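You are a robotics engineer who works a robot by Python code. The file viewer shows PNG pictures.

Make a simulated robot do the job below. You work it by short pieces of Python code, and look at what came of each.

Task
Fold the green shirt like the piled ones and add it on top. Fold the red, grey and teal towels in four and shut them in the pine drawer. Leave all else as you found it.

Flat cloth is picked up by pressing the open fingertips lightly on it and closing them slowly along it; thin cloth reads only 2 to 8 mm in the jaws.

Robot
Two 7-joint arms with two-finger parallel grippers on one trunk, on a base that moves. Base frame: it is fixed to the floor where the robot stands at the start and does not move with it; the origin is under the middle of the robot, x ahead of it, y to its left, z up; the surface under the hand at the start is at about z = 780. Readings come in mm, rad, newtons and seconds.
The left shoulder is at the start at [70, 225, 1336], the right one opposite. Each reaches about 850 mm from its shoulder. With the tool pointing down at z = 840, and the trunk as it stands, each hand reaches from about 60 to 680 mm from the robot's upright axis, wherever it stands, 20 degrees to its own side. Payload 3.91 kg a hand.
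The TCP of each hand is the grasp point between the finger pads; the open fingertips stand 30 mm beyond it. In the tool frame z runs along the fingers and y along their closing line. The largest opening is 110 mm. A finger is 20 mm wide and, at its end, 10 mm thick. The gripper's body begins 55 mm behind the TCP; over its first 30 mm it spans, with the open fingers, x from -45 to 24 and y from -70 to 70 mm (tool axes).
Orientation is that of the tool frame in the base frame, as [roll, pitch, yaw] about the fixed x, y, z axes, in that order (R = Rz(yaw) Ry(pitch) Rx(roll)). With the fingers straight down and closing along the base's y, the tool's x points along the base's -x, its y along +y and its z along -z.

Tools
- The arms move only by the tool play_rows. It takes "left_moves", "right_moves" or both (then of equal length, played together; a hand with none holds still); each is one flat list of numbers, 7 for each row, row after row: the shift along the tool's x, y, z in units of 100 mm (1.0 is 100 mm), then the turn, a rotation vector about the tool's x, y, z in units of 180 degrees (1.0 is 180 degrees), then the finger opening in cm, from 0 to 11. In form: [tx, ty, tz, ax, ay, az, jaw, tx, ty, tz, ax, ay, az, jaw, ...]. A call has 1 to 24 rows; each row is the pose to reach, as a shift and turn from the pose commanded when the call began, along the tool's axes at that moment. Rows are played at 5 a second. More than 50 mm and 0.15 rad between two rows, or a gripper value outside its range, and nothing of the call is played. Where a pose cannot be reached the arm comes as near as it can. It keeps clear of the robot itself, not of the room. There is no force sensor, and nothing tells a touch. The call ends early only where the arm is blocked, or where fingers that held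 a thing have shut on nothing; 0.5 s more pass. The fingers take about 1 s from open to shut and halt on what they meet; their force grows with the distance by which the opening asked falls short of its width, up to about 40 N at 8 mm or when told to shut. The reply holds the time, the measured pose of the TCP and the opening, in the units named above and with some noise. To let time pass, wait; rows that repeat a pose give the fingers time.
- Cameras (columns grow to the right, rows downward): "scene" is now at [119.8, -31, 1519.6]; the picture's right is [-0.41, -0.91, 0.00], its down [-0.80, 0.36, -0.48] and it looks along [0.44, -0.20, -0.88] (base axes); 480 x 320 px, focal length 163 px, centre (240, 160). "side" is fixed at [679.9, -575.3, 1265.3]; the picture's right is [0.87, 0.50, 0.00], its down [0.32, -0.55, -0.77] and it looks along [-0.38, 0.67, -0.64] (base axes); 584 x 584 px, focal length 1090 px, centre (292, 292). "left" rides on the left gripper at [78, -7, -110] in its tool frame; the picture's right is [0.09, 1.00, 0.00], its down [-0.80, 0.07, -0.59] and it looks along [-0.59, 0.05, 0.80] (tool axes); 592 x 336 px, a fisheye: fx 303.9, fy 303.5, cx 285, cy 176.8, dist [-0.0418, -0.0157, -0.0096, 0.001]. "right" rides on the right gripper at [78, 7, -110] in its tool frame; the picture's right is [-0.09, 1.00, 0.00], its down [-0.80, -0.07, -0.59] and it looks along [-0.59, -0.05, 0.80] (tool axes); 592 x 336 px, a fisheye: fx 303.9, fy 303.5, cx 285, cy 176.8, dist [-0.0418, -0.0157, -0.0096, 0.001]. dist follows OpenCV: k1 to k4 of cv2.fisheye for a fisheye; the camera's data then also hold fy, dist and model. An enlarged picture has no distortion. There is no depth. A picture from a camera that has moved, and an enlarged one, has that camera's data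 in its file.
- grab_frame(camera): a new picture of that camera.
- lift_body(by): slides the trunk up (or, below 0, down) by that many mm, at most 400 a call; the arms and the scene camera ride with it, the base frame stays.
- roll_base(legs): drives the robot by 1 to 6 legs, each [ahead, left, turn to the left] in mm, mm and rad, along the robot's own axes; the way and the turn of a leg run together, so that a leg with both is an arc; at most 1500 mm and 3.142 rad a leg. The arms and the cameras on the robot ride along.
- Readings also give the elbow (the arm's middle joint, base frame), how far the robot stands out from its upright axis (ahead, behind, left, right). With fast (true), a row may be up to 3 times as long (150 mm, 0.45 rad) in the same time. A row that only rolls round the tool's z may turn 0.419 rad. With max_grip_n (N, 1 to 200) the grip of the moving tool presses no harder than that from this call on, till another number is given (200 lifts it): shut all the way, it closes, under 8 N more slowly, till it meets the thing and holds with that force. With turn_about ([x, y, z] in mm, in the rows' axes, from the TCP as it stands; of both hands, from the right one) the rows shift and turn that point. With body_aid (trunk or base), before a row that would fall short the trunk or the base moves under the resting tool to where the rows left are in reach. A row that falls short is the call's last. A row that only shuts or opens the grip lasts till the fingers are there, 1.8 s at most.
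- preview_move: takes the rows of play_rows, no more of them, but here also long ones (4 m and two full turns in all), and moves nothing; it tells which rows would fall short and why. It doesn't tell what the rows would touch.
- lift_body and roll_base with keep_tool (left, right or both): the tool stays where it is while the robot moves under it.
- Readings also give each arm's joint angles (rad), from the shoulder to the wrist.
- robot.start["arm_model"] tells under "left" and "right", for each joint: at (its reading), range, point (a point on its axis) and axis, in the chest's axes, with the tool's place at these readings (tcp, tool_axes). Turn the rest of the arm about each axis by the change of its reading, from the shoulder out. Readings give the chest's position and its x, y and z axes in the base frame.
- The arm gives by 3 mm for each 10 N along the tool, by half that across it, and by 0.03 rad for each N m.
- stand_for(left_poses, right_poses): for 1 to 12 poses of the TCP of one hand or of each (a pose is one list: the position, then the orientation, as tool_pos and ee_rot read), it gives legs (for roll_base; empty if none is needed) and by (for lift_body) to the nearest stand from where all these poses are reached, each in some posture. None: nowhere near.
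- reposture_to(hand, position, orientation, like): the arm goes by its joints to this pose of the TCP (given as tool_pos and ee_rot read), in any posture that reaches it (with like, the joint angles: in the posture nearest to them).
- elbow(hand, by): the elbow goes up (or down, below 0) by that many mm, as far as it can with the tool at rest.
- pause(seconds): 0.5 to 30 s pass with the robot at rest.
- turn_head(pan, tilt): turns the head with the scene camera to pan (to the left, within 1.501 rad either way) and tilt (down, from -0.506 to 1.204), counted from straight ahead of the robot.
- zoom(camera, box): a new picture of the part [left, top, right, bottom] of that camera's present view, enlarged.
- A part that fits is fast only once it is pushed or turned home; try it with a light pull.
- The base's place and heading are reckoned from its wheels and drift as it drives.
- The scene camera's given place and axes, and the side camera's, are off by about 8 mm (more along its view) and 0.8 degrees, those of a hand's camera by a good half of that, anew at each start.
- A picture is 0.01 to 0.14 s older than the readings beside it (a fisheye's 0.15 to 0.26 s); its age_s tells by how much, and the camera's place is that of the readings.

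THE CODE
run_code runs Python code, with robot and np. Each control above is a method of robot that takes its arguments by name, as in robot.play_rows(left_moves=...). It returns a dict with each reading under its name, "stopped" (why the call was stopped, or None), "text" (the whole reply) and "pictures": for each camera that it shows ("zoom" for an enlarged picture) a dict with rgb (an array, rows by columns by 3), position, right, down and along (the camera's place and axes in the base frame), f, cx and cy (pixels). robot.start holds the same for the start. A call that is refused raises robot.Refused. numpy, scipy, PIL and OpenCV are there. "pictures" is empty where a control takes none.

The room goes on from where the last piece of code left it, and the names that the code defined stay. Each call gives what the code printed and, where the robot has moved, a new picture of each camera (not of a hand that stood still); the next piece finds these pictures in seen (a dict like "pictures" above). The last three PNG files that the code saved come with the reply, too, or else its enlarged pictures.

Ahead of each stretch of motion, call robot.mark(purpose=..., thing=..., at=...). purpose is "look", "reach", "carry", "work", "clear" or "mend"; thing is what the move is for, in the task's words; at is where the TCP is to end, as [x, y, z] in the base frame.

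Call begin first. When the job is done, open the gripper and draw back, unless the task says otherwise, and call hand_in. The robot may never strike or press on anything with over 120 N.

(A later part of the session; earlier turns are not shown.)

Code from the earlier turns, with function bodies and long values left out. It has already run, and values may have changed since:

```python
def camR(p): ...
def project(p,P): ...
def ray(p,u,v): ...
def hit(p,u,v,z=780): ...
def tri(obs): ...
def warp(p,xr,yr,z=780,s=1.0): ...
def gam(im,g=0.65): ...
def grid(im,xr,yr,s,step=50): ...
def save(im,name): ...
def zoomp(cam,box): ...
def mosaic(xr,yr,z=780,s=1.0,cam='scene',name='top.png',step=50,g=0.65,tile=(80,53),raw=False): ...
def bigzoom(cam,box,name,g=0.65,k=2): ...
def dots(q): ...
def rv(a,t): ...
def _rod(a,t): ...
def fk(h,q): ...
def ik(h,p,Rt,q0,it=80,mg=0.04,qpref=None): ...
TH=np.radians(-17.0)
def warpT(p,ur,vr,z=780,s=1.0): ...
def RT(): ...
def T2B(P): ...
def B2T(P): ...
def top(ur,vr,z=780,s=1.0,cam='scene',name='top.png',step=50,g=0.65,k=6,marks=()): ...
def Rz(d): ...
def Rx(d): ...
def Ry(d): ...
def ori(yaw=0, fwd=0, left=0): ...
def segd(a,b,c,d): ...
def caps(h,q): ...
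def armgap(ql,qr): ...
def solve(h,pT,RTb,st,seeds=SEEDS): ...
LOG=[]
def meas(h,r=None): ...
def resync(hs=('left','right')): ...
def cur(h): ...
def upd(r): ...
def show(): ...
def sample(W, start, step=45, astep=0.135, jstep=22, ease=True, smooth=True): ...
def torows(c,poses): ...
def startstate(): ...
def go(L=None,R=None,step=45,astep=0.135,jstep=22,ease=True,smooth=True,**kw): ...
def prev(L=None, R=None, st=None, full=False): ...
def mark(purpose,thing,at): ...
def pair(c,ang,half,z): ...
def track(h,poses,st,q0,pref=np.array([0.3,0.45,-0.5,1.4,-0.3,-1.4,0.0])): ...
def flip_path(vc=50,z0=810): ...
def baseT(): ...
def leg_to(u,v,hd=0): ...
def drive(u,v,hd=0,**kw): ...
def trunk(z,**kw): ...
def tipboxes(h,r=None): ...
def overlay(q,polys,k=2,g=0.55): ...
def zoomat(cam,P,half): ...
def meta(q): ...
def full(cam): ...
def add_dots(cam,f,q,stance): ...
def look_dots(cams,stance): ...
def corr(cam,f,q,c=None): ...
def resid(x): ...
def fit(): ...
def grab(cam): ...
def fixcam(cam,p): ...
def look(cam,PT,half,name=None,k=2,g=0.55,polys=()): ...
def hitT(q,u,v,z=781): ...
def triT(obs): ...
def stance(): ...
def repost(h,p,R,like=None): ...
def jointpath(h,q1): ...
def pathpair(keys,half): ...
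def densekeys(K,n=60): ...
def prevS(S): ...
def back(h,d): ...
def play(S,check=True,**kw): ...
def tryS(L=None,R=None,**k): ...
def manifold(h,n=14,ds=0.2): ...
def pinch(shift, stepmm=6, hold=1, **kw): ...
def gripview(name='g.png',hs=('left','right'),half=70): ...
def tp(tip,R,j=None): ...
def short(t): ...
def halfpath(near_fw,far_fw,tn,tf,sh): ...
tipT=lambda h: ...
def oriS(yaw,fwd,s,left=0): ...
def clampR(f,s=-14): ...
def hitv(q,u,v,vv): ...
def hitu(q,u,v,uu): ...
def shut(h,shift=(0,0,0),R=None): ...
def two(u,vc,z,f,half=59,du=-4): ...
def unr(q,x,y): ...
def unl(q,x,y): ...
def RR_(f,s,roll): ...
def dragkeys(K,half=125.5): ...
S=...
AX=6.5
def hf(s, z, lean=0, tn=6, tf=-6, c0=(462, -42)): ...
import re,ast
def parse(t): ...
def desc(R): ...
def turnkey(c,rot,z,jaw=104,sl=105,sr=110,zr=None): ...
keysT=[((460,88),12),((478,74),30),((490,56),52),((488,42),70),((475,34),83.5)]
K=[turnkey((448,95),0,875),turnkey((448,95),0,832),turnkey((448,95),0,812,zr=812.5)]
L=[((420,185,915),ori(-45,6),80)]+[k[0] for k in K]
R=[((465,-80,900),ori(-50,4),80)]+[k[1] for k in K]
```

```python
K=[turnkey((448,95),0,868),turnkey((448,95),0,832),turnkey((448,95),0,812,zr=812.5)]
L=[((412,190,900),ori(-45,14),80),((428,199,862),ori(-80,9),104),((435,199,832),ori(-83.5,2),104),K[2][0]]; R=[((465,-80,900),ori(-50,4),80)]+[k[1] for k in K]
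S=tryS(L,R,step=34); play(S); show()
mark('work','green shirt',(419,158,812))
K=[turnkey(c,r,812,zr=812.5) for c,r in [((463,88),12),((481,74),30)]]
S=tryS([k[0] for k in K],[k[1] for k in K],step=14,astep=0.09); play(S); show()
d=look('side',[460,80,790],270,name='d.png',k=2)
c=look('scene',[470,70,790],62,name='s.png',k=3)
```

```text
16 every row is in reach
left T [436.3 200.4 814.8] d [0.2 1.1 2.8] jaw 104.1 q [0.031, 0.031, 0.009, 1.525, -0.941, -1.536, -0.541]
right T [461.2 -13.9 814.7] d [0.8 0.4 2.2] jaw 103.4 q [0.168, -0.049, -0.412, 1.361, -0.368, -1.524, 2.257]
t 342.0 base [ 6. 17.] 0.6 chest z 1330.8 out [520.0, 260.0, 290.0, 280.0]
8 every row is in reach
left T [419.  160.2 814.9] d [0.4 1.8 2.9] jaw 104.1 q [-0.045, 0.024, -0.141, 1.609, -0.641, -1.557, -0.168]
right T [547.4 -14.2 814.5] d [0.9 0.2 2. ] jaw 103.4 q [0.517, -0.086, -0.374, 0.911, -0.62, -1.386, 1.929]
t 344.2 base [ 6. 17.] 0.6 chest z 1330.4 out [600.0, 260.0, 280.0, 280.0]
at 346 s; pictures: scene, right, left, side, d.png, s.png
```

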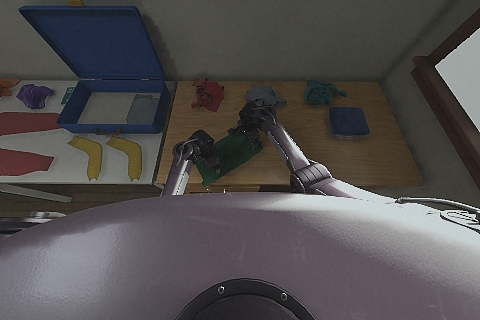

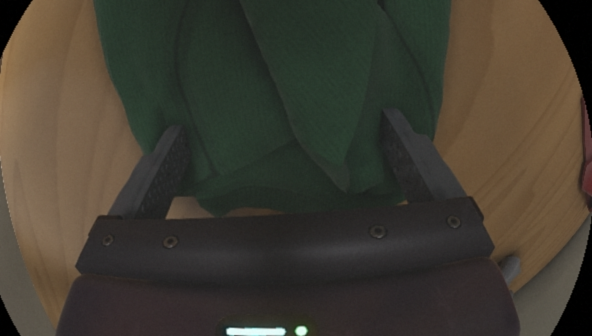

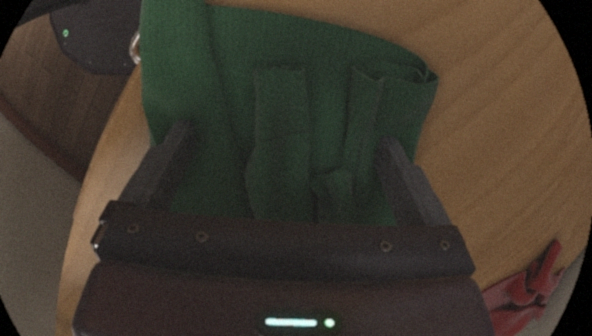

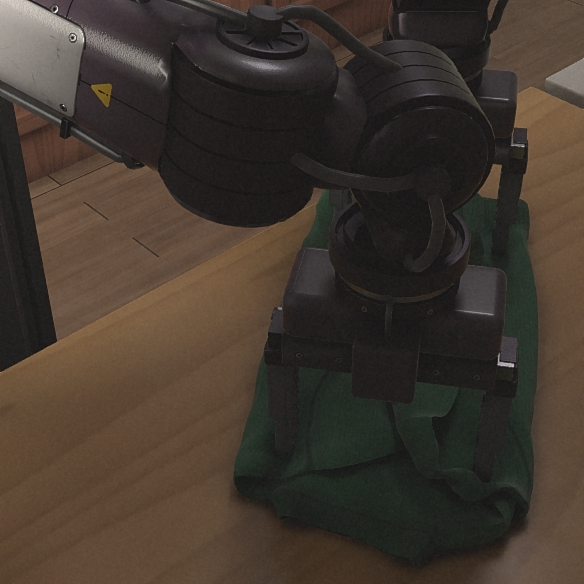

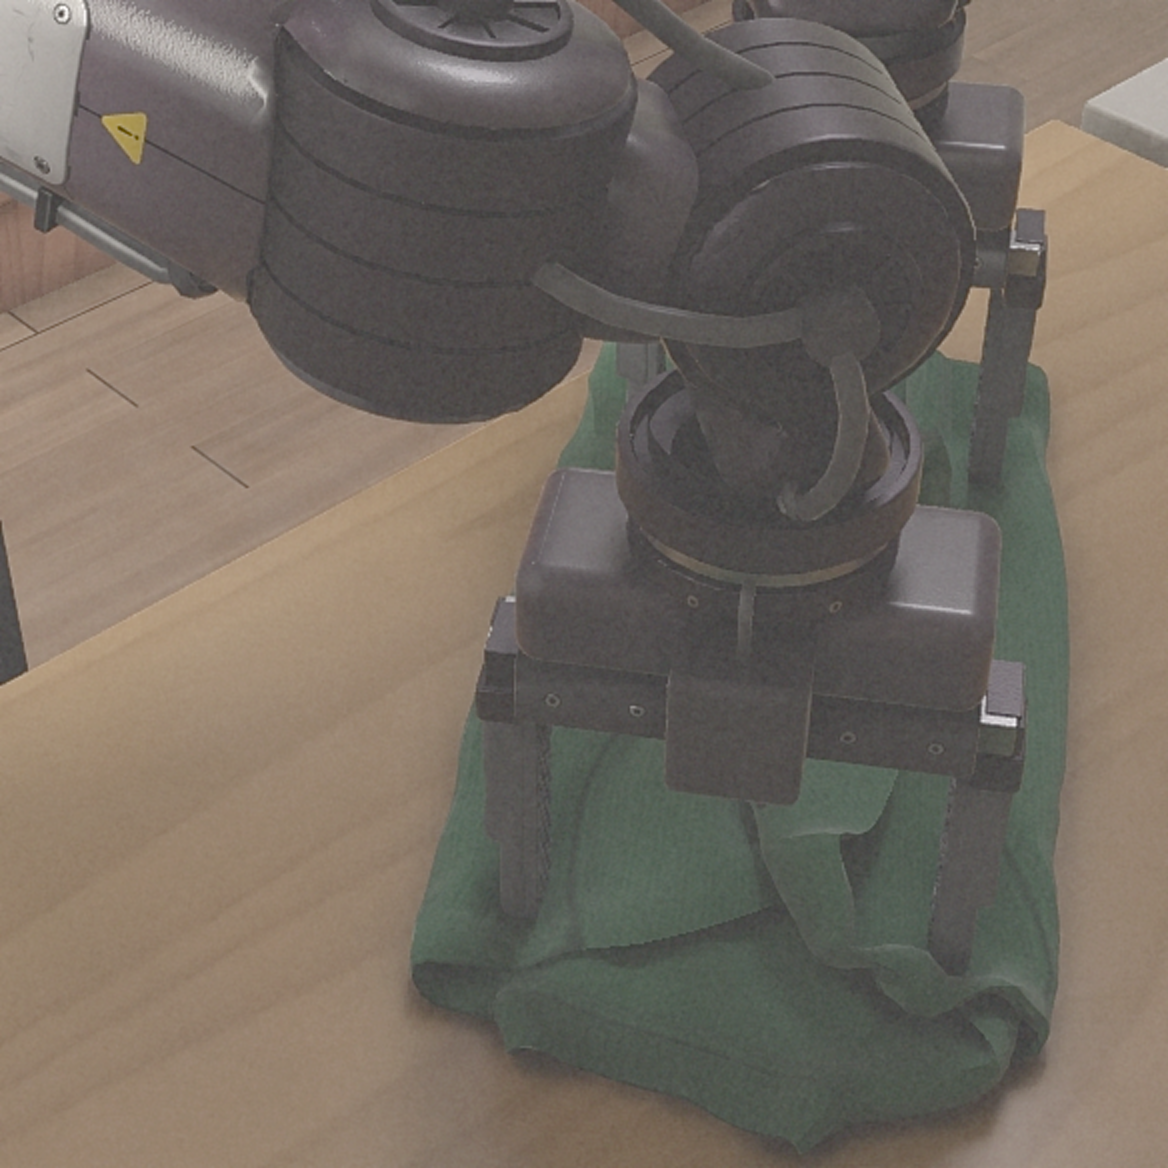

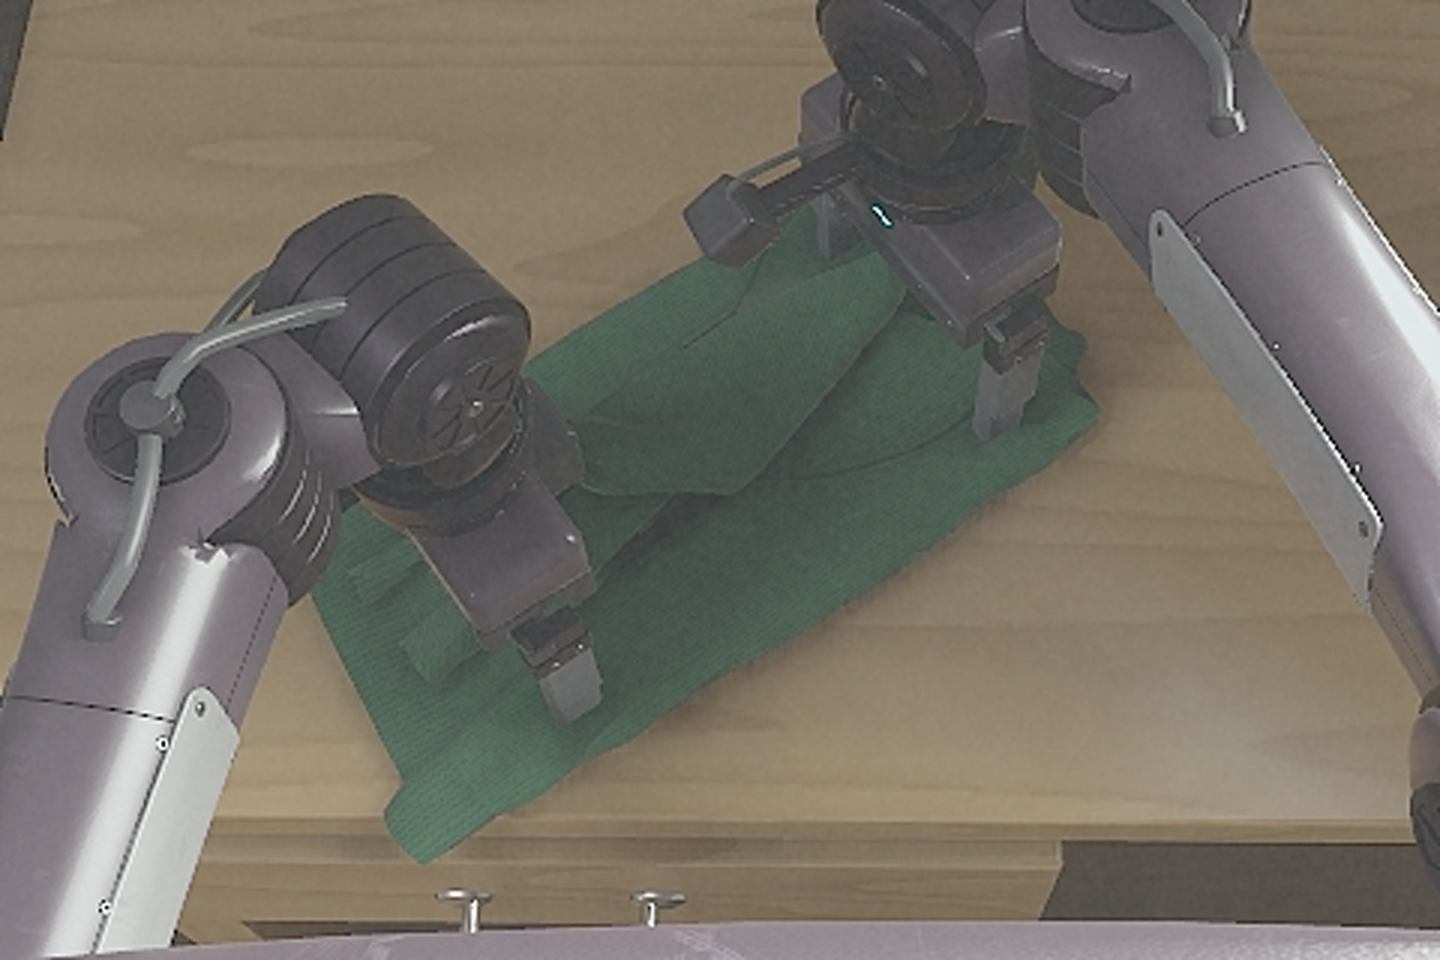

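```python
mark('work','green shirt',(362,34,812))
K=[turnkey(c,r,812,zr=812.5) for c,r in [((489,56),52),((483,42),70),((467,34),83.5)]]
S=tryS([k[0] for k in K],[k[1] for k in K],step=18,astep=0.11); play(S); show()
d=look('side',[460,40,790],270,name='d.png',k=2)
c=look('scene',[460,34,790],62,name='s.png',k=3)
top((270,420),(-80,150),z=783,s=5,cam='left',name='top.png',k=3,step=25)
```

```text
10 every row is in reach
left T [363.4  36.  814.8] d [1.4 2.  2.8] jaw 104.1 q [-0.065, 0.058, -0.635, 1.648, -0.037, -1.56, 0.658]
right T [580.1  34.3 814.5] d [3.1 0.3 2. ] jaw 103.4 q [0.88, -0.209, -0.602, 0.351, -0.735, -1.073, 1.243]
t 349.0 base [ 6. 17.] 0.6 chest z 1329.6 out [620.0, 260.0, 300.0, 290.0]
at 353 s; pictures: scene, right, left, side, d.png, s.png, top.png
```

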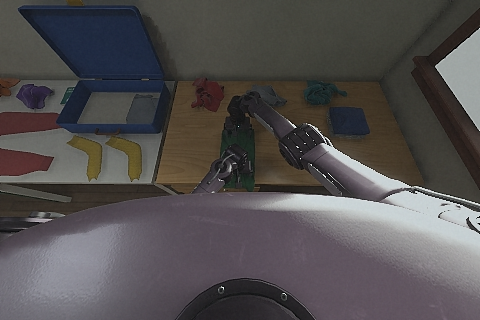

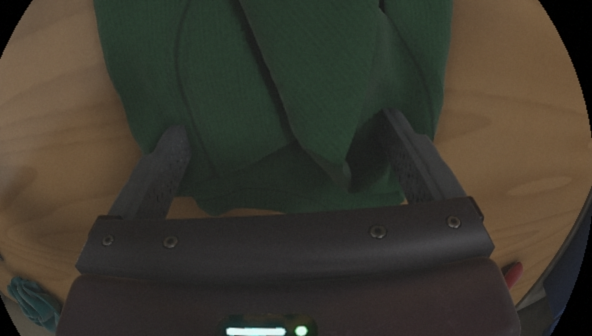

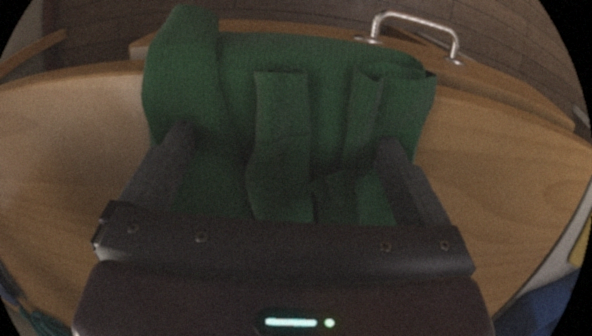

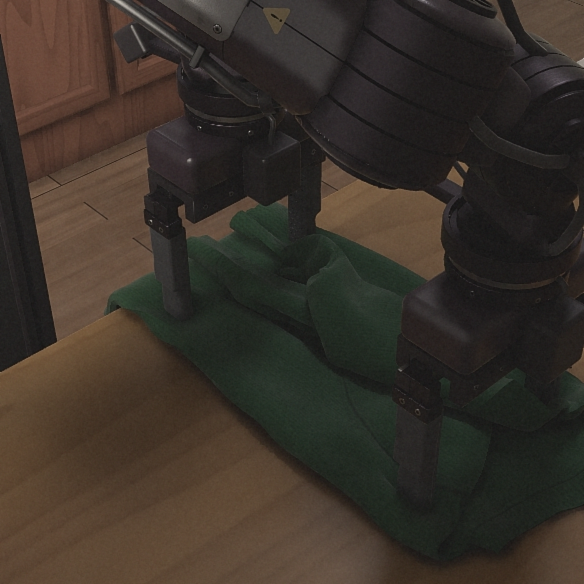

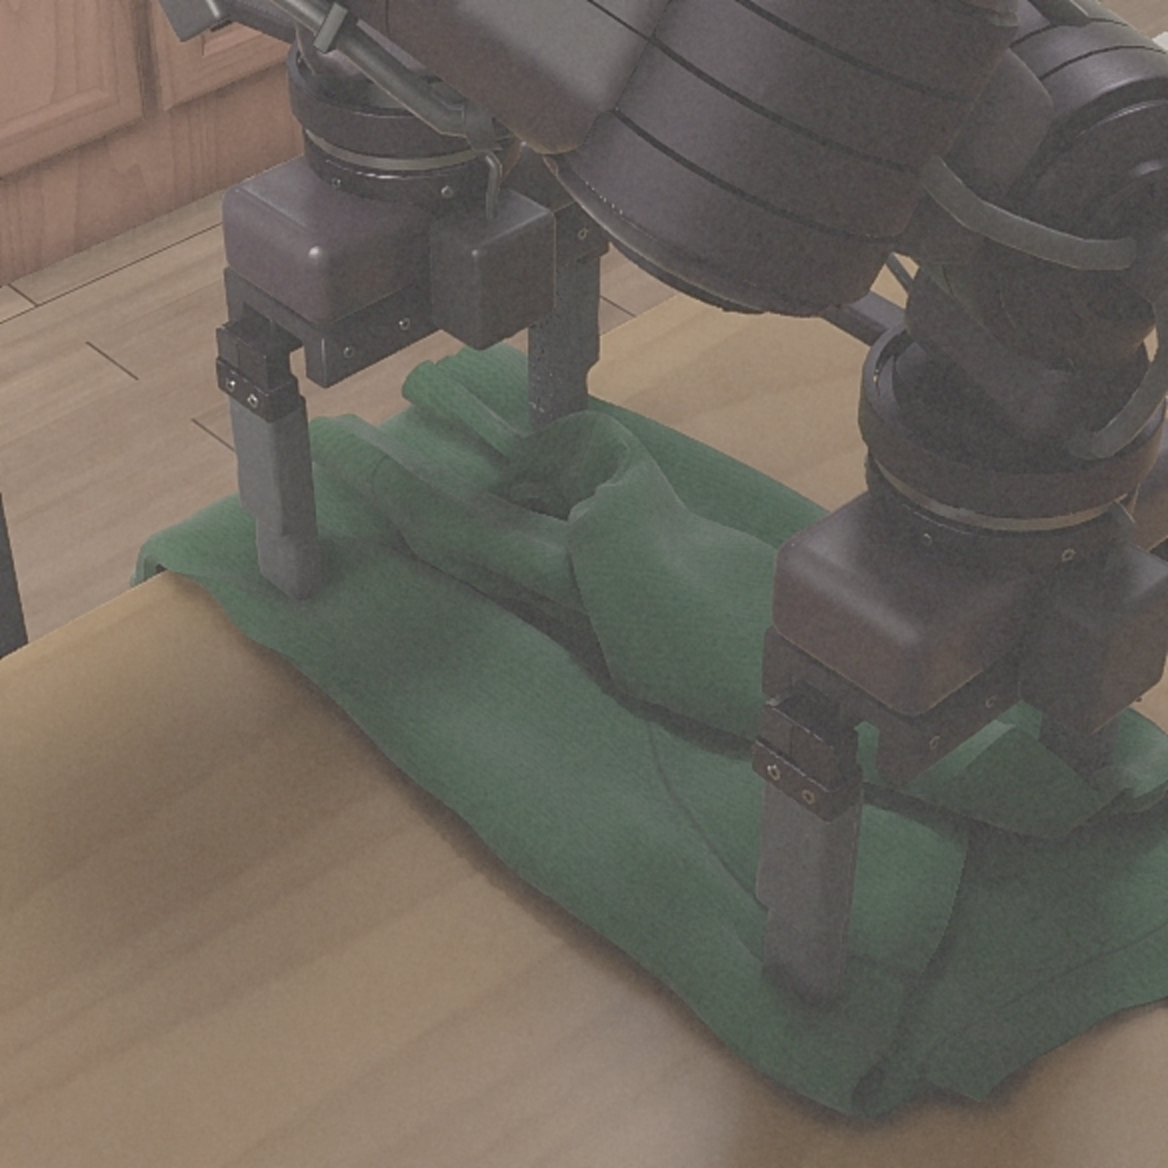

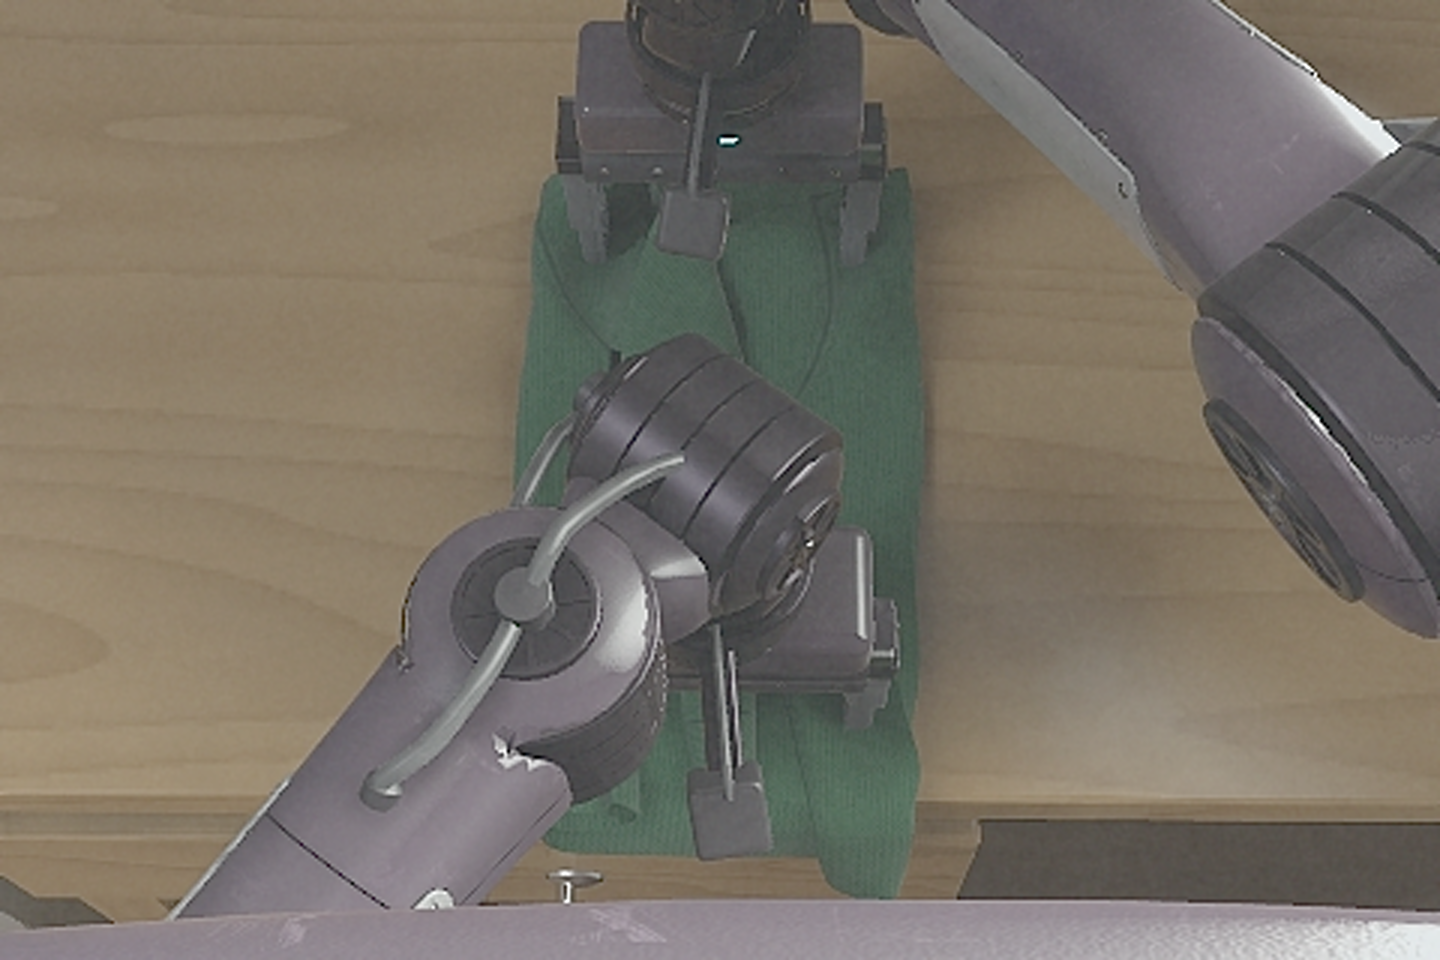

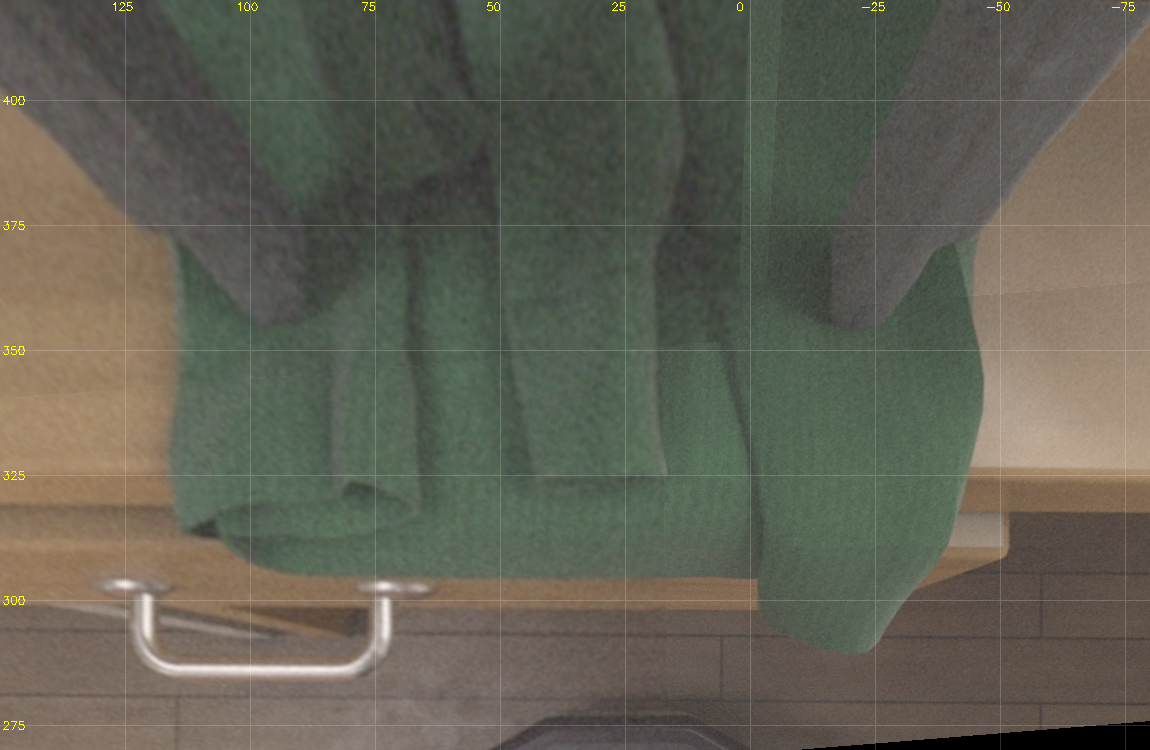

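```python
K=[turnkey((459,34),86,812,zr=812.5)]
S=tryS([k[0] for k in K],[k[1] for k in K],step=18,astep=0.11,ease=False); play(S)
mark('reach','green shirt',(560,105,880))
pl,Rl=cur('left'); pr,Rr=cur('right')
L=[(pl+[0,0,35],Rl,100),((420,105,885),ori(-35,10,-3),75),((500,118,885),ori(-75,8,-6),58),((545,104,882),ori(-88,6,-7),54)]
R=[(pr+[-2,0,35],Rr,100),((555,-10,885),ori(30,8,4),75),((548,-50,885),ori(72,8,6),58),((548,-38,882),ori(92,6,7),54)]
S=tryS(L,R,step=36); play(S)
drive(52,34,0.5); show()
top((480,700),(-100,170),z=787,s=4.5,cam='left',name='top.png',k=3,step=25)
top((480,700),(-100,170),z=787,s=4.5,cam='right',name='top2.png',k=3,step=25)
c=look('scene',[460,34,790],66,name='s.png',k=3)
```

```text
1 every row is in reach
15 every row is in reach
left T [590.4 120.6 880.3] d [0. 0. 0.] jaw 55.0 q [0.316, -0.113, -0.073, 1.346, -0.761, -1.543, -0.677]
right T [594.3 -22.3 881.7] d [0. 0. 0.] jaw 54.6 q [0.773, 0.246, -0.822, 1.131, -1.358, -0.838, 0.389]
t 364.1 base [50. 35.] 0.6 chest z 1329.5 out [590.0, 260.0, 290.0, 360.0]
at 364 s; pictures: scene, right, left, side, top.png, top2.png, s.png
```

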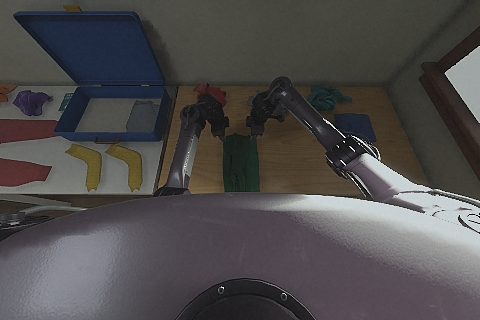

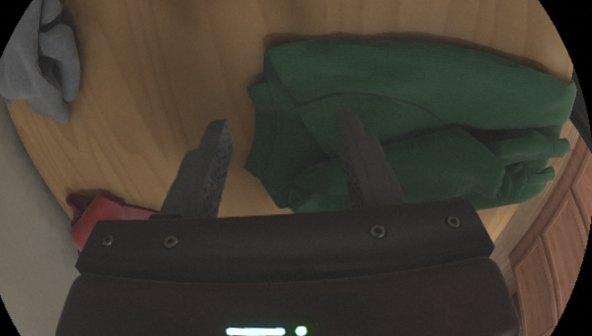

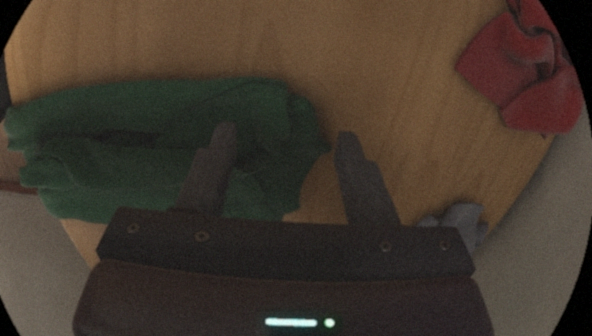

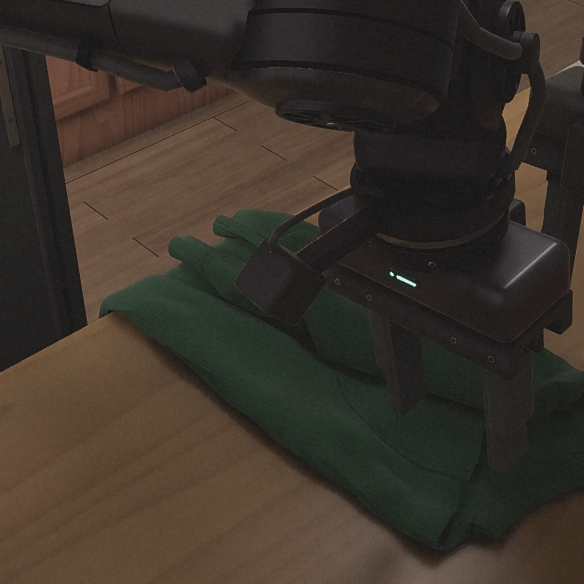

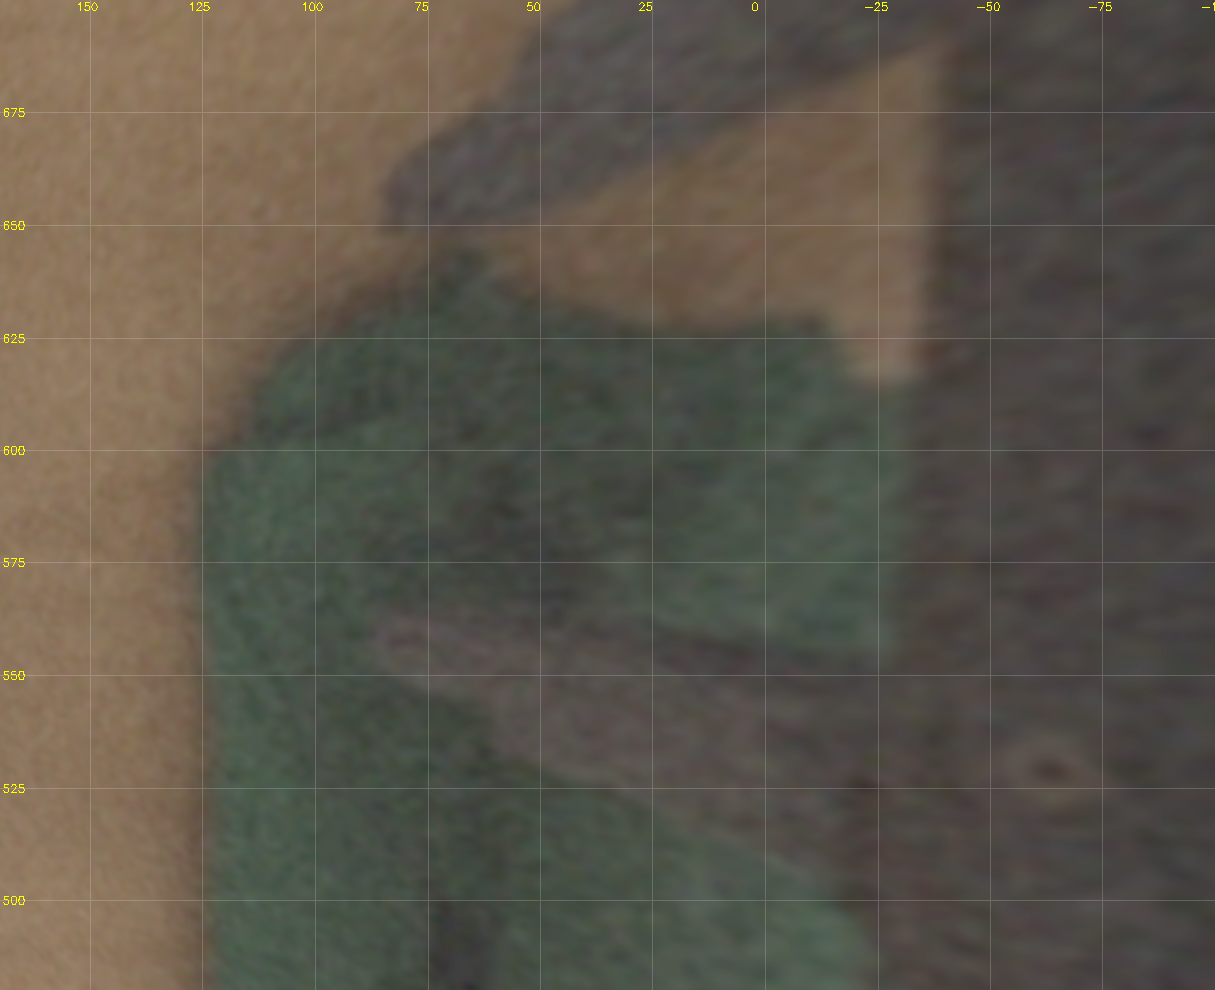

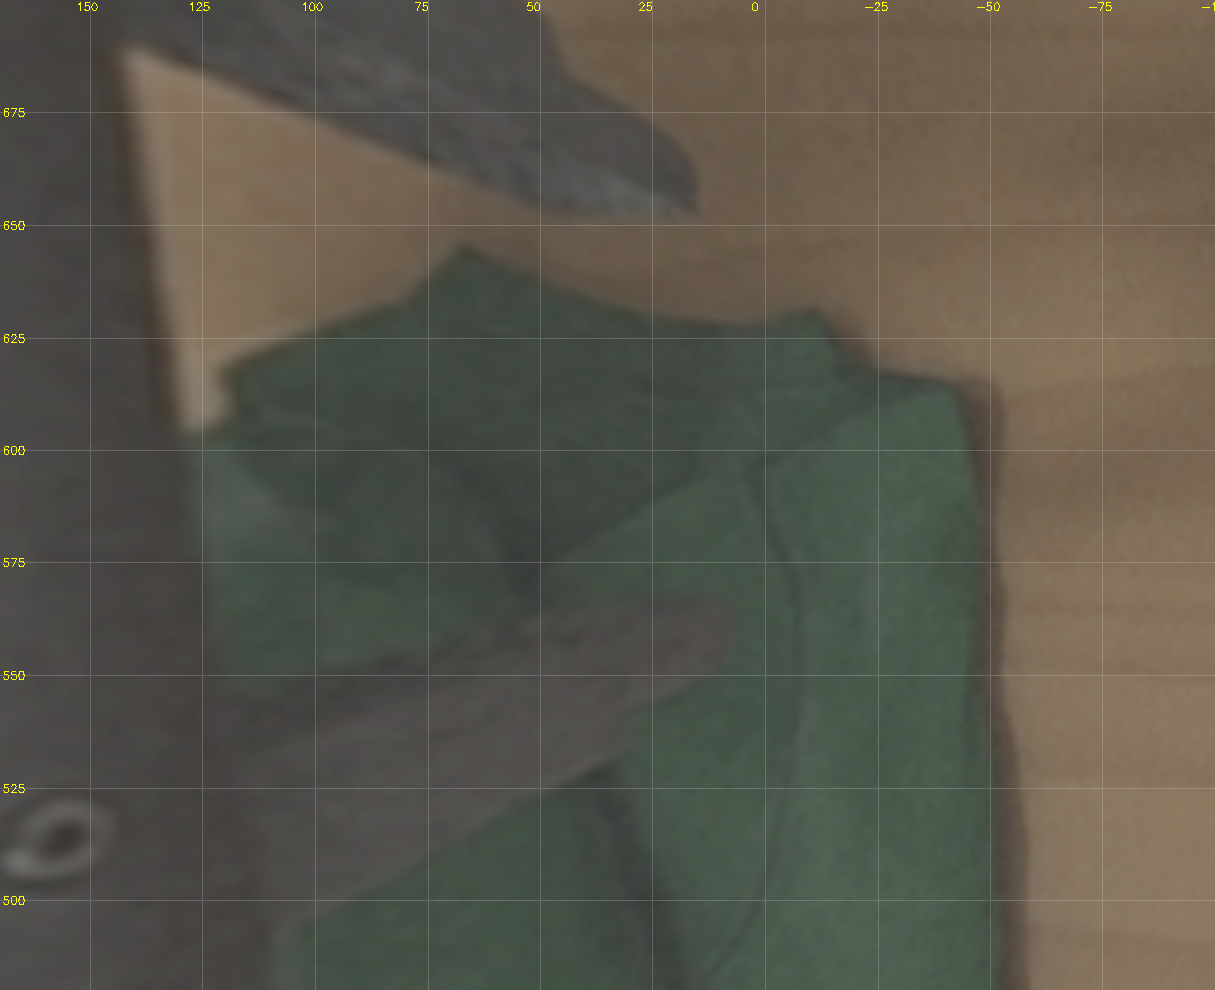

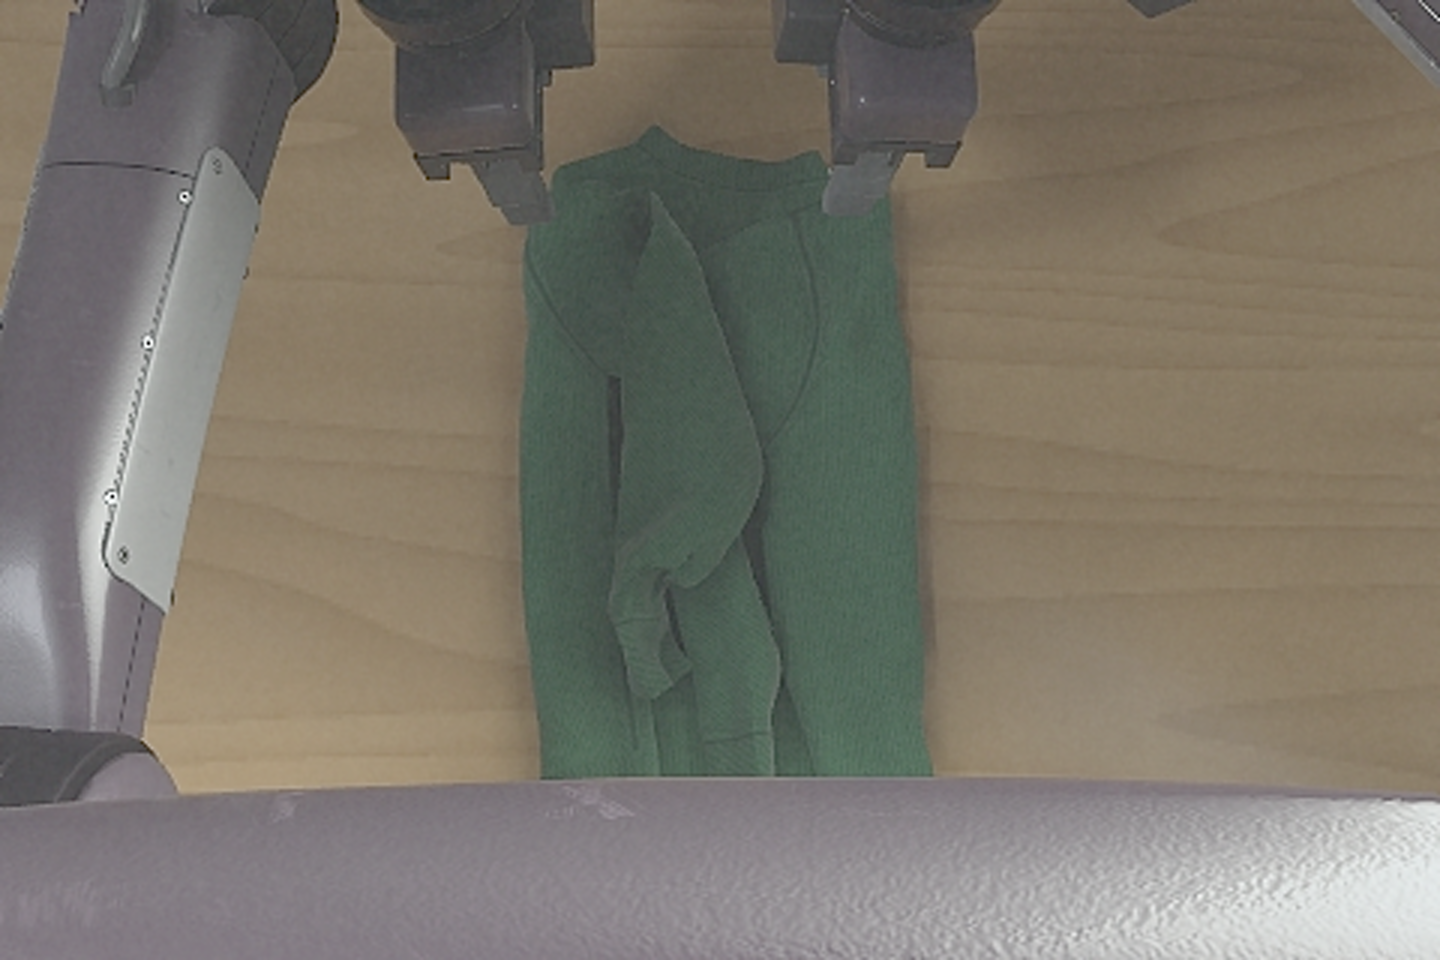

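```python
RLp=ori(-90,-5.5,-4); RRp=ori(90,-3,4)
L=[tp((598,104,812),ori(-90,-2,-5),56),tp((600,102,782.3),RLp,56)]
R=[tp((596,-30,812),ori(90,0,5),50),tp((597,-30,781.3),RRp,50)]
S=tryS(L,R,step=22)
```

```text
5 every row is in reach
at 364 s; pictures: scene, side
```

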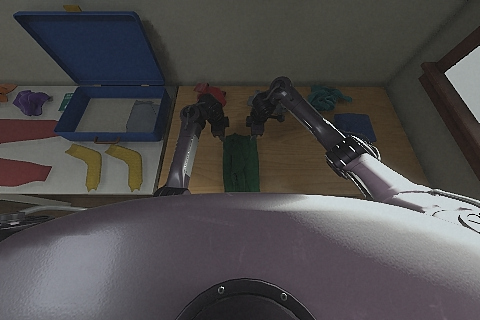

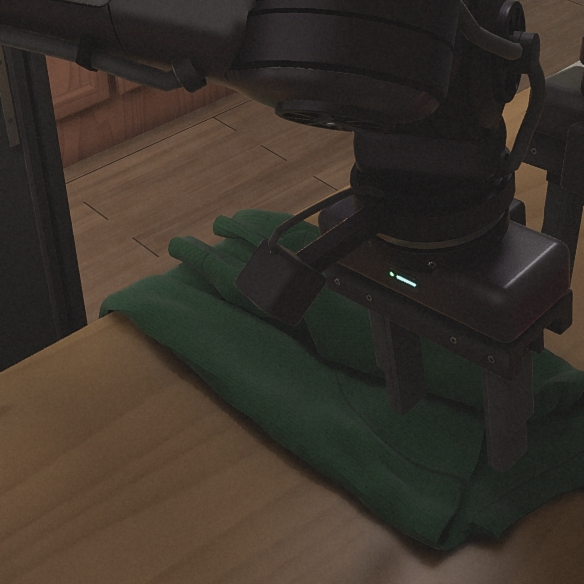

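```python
mark('reach','green shirt',(603,104,812))
play(S); show(); print(tipT('left'),tipT('right'))
gripview(half=110)
```

```text
left T [602.1 103.8 814. ] d [-0.8 -0.3  1.9] jaw 56.6 q [0.56, -0.108, -0.173, 0.817, -0.634, -1.431, -0.75]
right T [597.9 -31.9 812.9] d [-0.6  0.2  1.7] jaw 51.9 q [0.874, 0.073, -0.885, 0.604, -1.22, -0.747, 0.141]
t 365.9 base [50. 35.] 0.6 chest z 1329.6 out [620.0, 260.0, 280.0, 310.0]
[599.36 101.79 784.19] [596.31 -29.78 783.02]
at 366 s; pictures: scene, right, left, side, g.png
```

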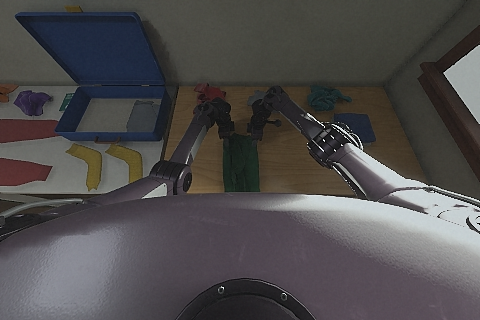

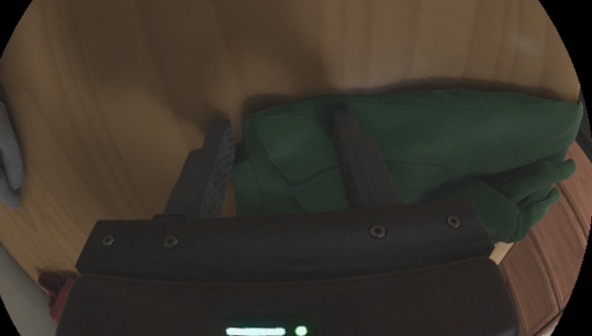

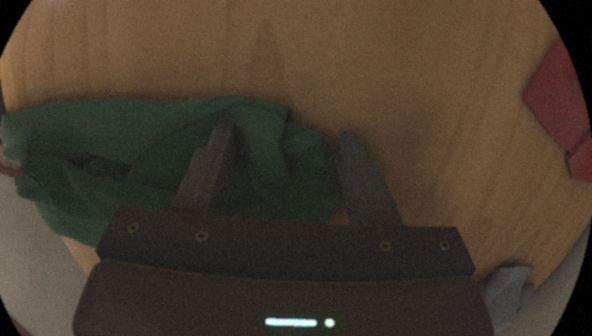

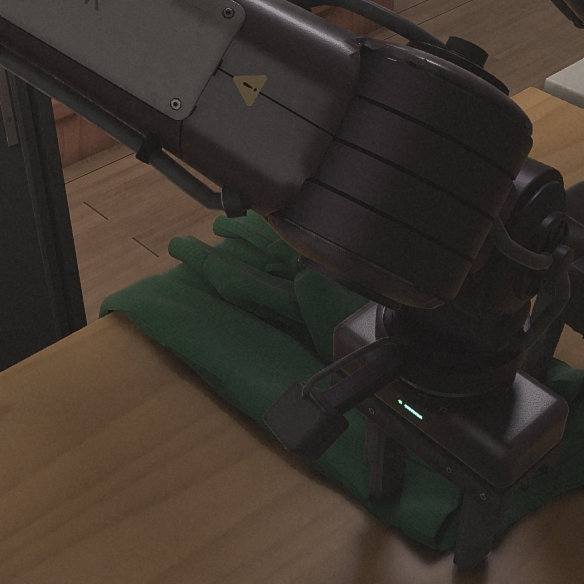

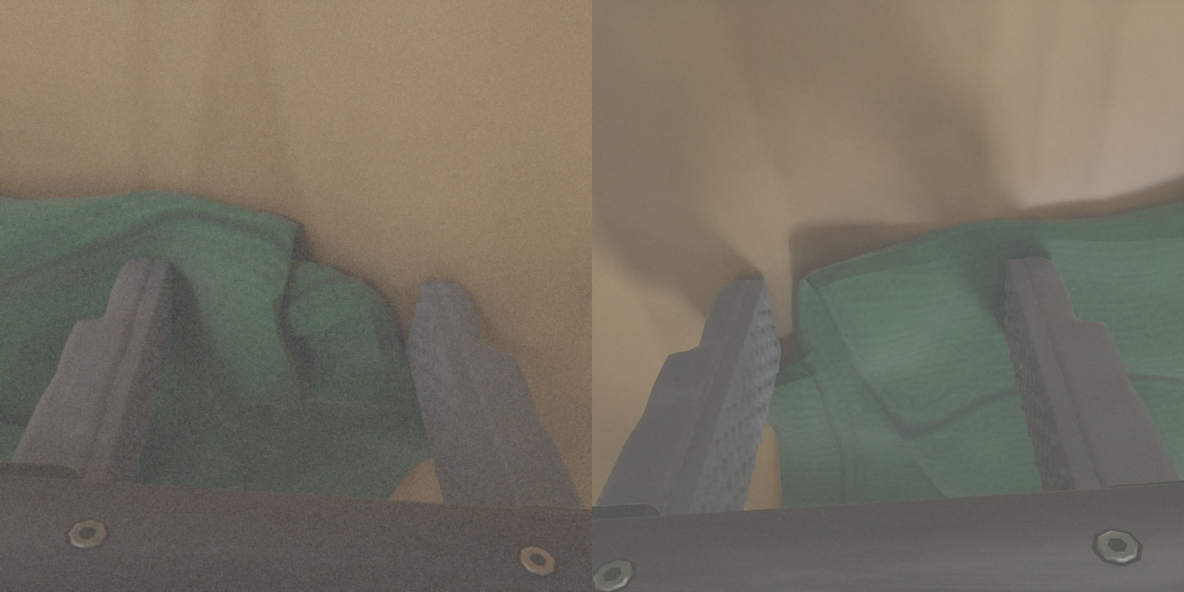

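```python
pinch({'left':(-22,0,1.5),'right':(-21,0,0.6)},stepmm=7,hold=2); show()
gripview(half=110)
c=look('scene',[520,34,790],50,name='s.png',k=3)
```

```text
left T [581.1 103.4 814.3] d [ 0.2 -0.7  0.7] jaw 8.6 q [0.471, -0.112, -0.152, 0.944, -0.682, -1.487, -0.719]
right T [578.3 -31.9 814.1] d [0.7 0.2 2.3] jaw 7.0 q [0.808, 0.134, -0.88, 0.771, -1.274, -0.778, 0.237]
t 368.5 base [50. 35.] 0.6 chest z 1329.6 out [600.0, 260.0, 280.0, 330.0]
at 369 s; pictures: scene, right, left, side, g.png, s.png
```

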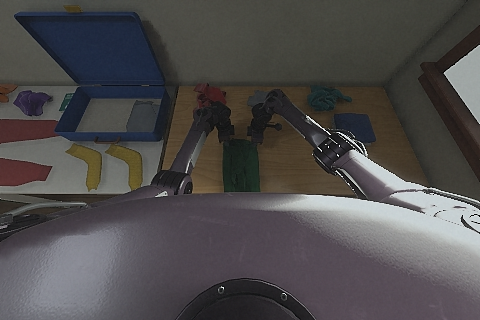

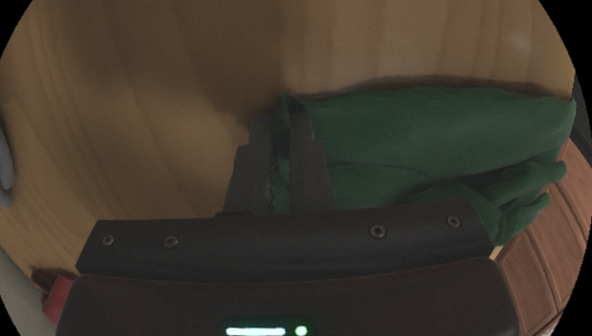

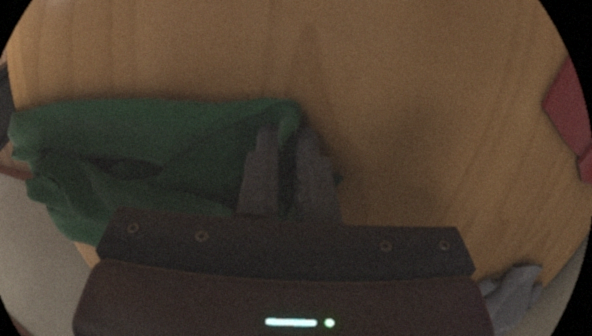

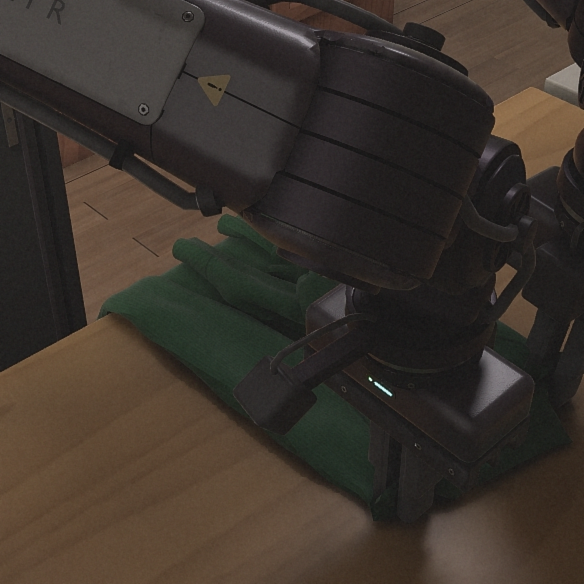

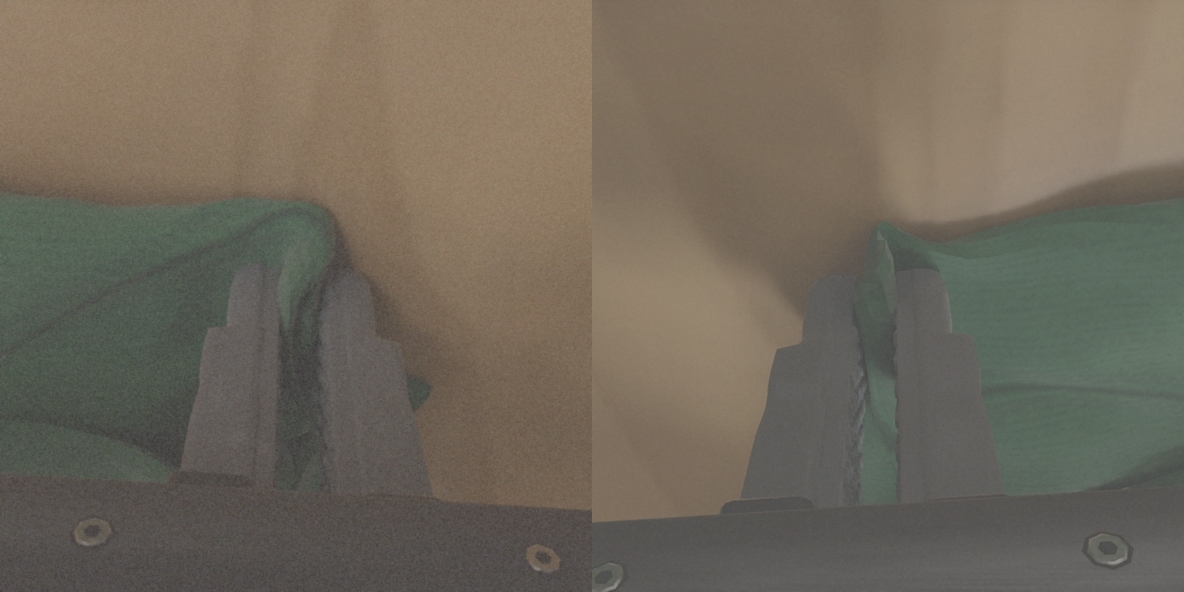

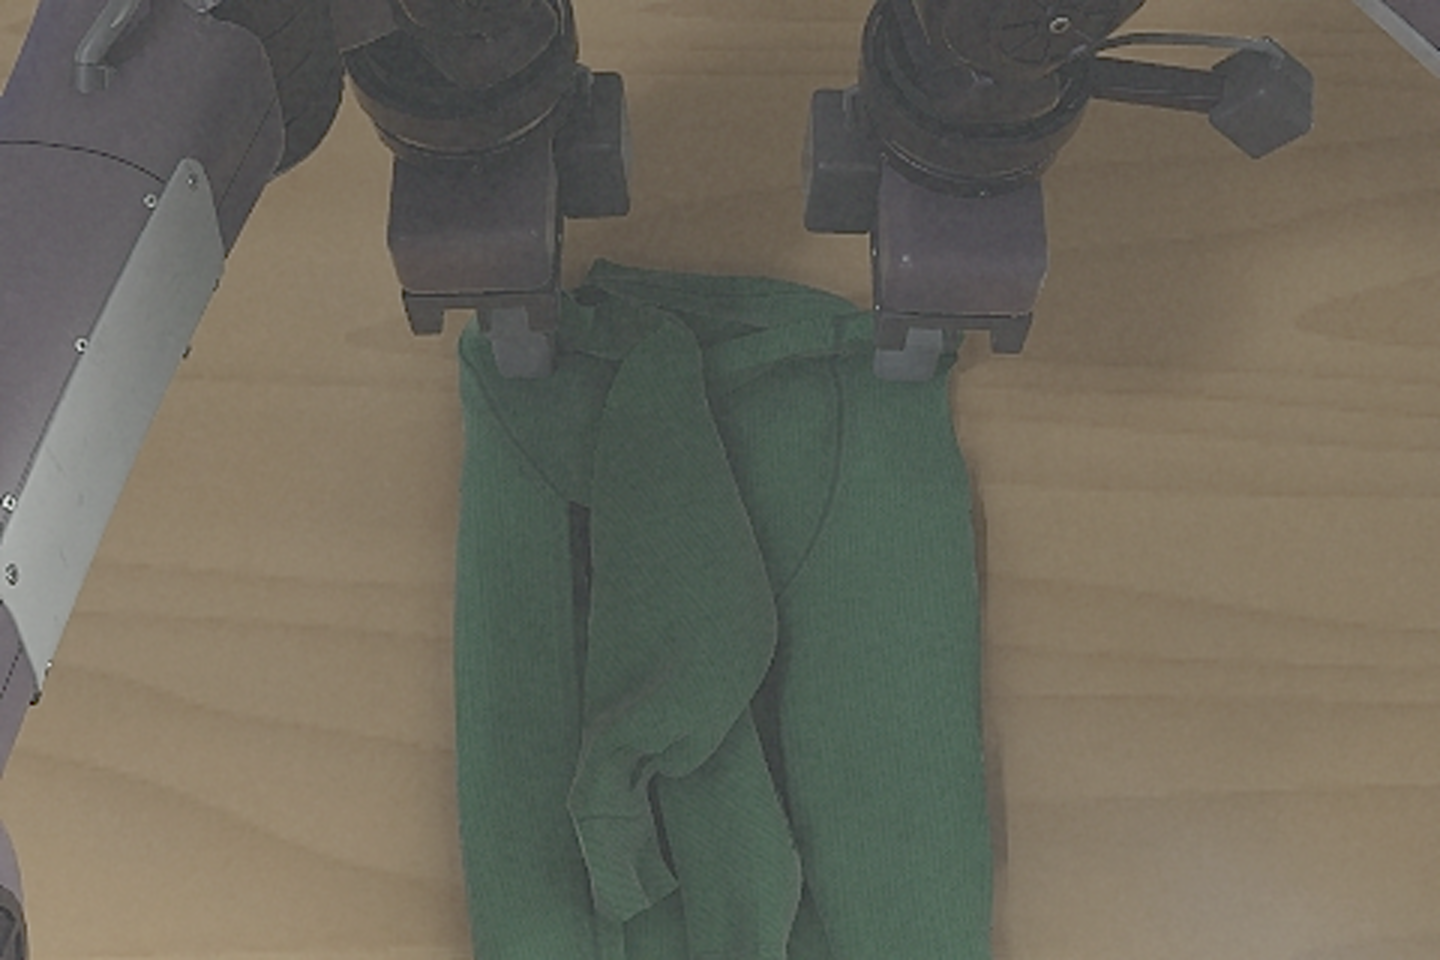

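```python
def hk(u,z,f,j=None,s=5,vl=101,vr=-31):
    return tp((u,vl,z),oriS(-90,f,-s),j),tp((u,vr,z),oriS(90,f,-s),j)
print(np.round(oriS(-90,0,-5)[:,2],2),np.round(oriS(90,0,-5)[:,2],2))
for bu in(-70,-90,-110):
    ks=[hk(385,855,20),hk(355,803,20),hk(330,803,0,40),hk(290,803,0,40),hk(250,815,45,60,10),hk(270,785,85,70,12),hk(317,785,85,70,12)]
    print(bu,short(prev([k[0] for k in ks],[k[1] for k in ks],st=(bu,35,0.6,1330))))
```

```text
[ 0.   -0.09 -1.  ] [ 0.    0.09 -1.  ]
-70 OK
-90 OK
-110 OK
at 369 s; pictures: scene, side
```

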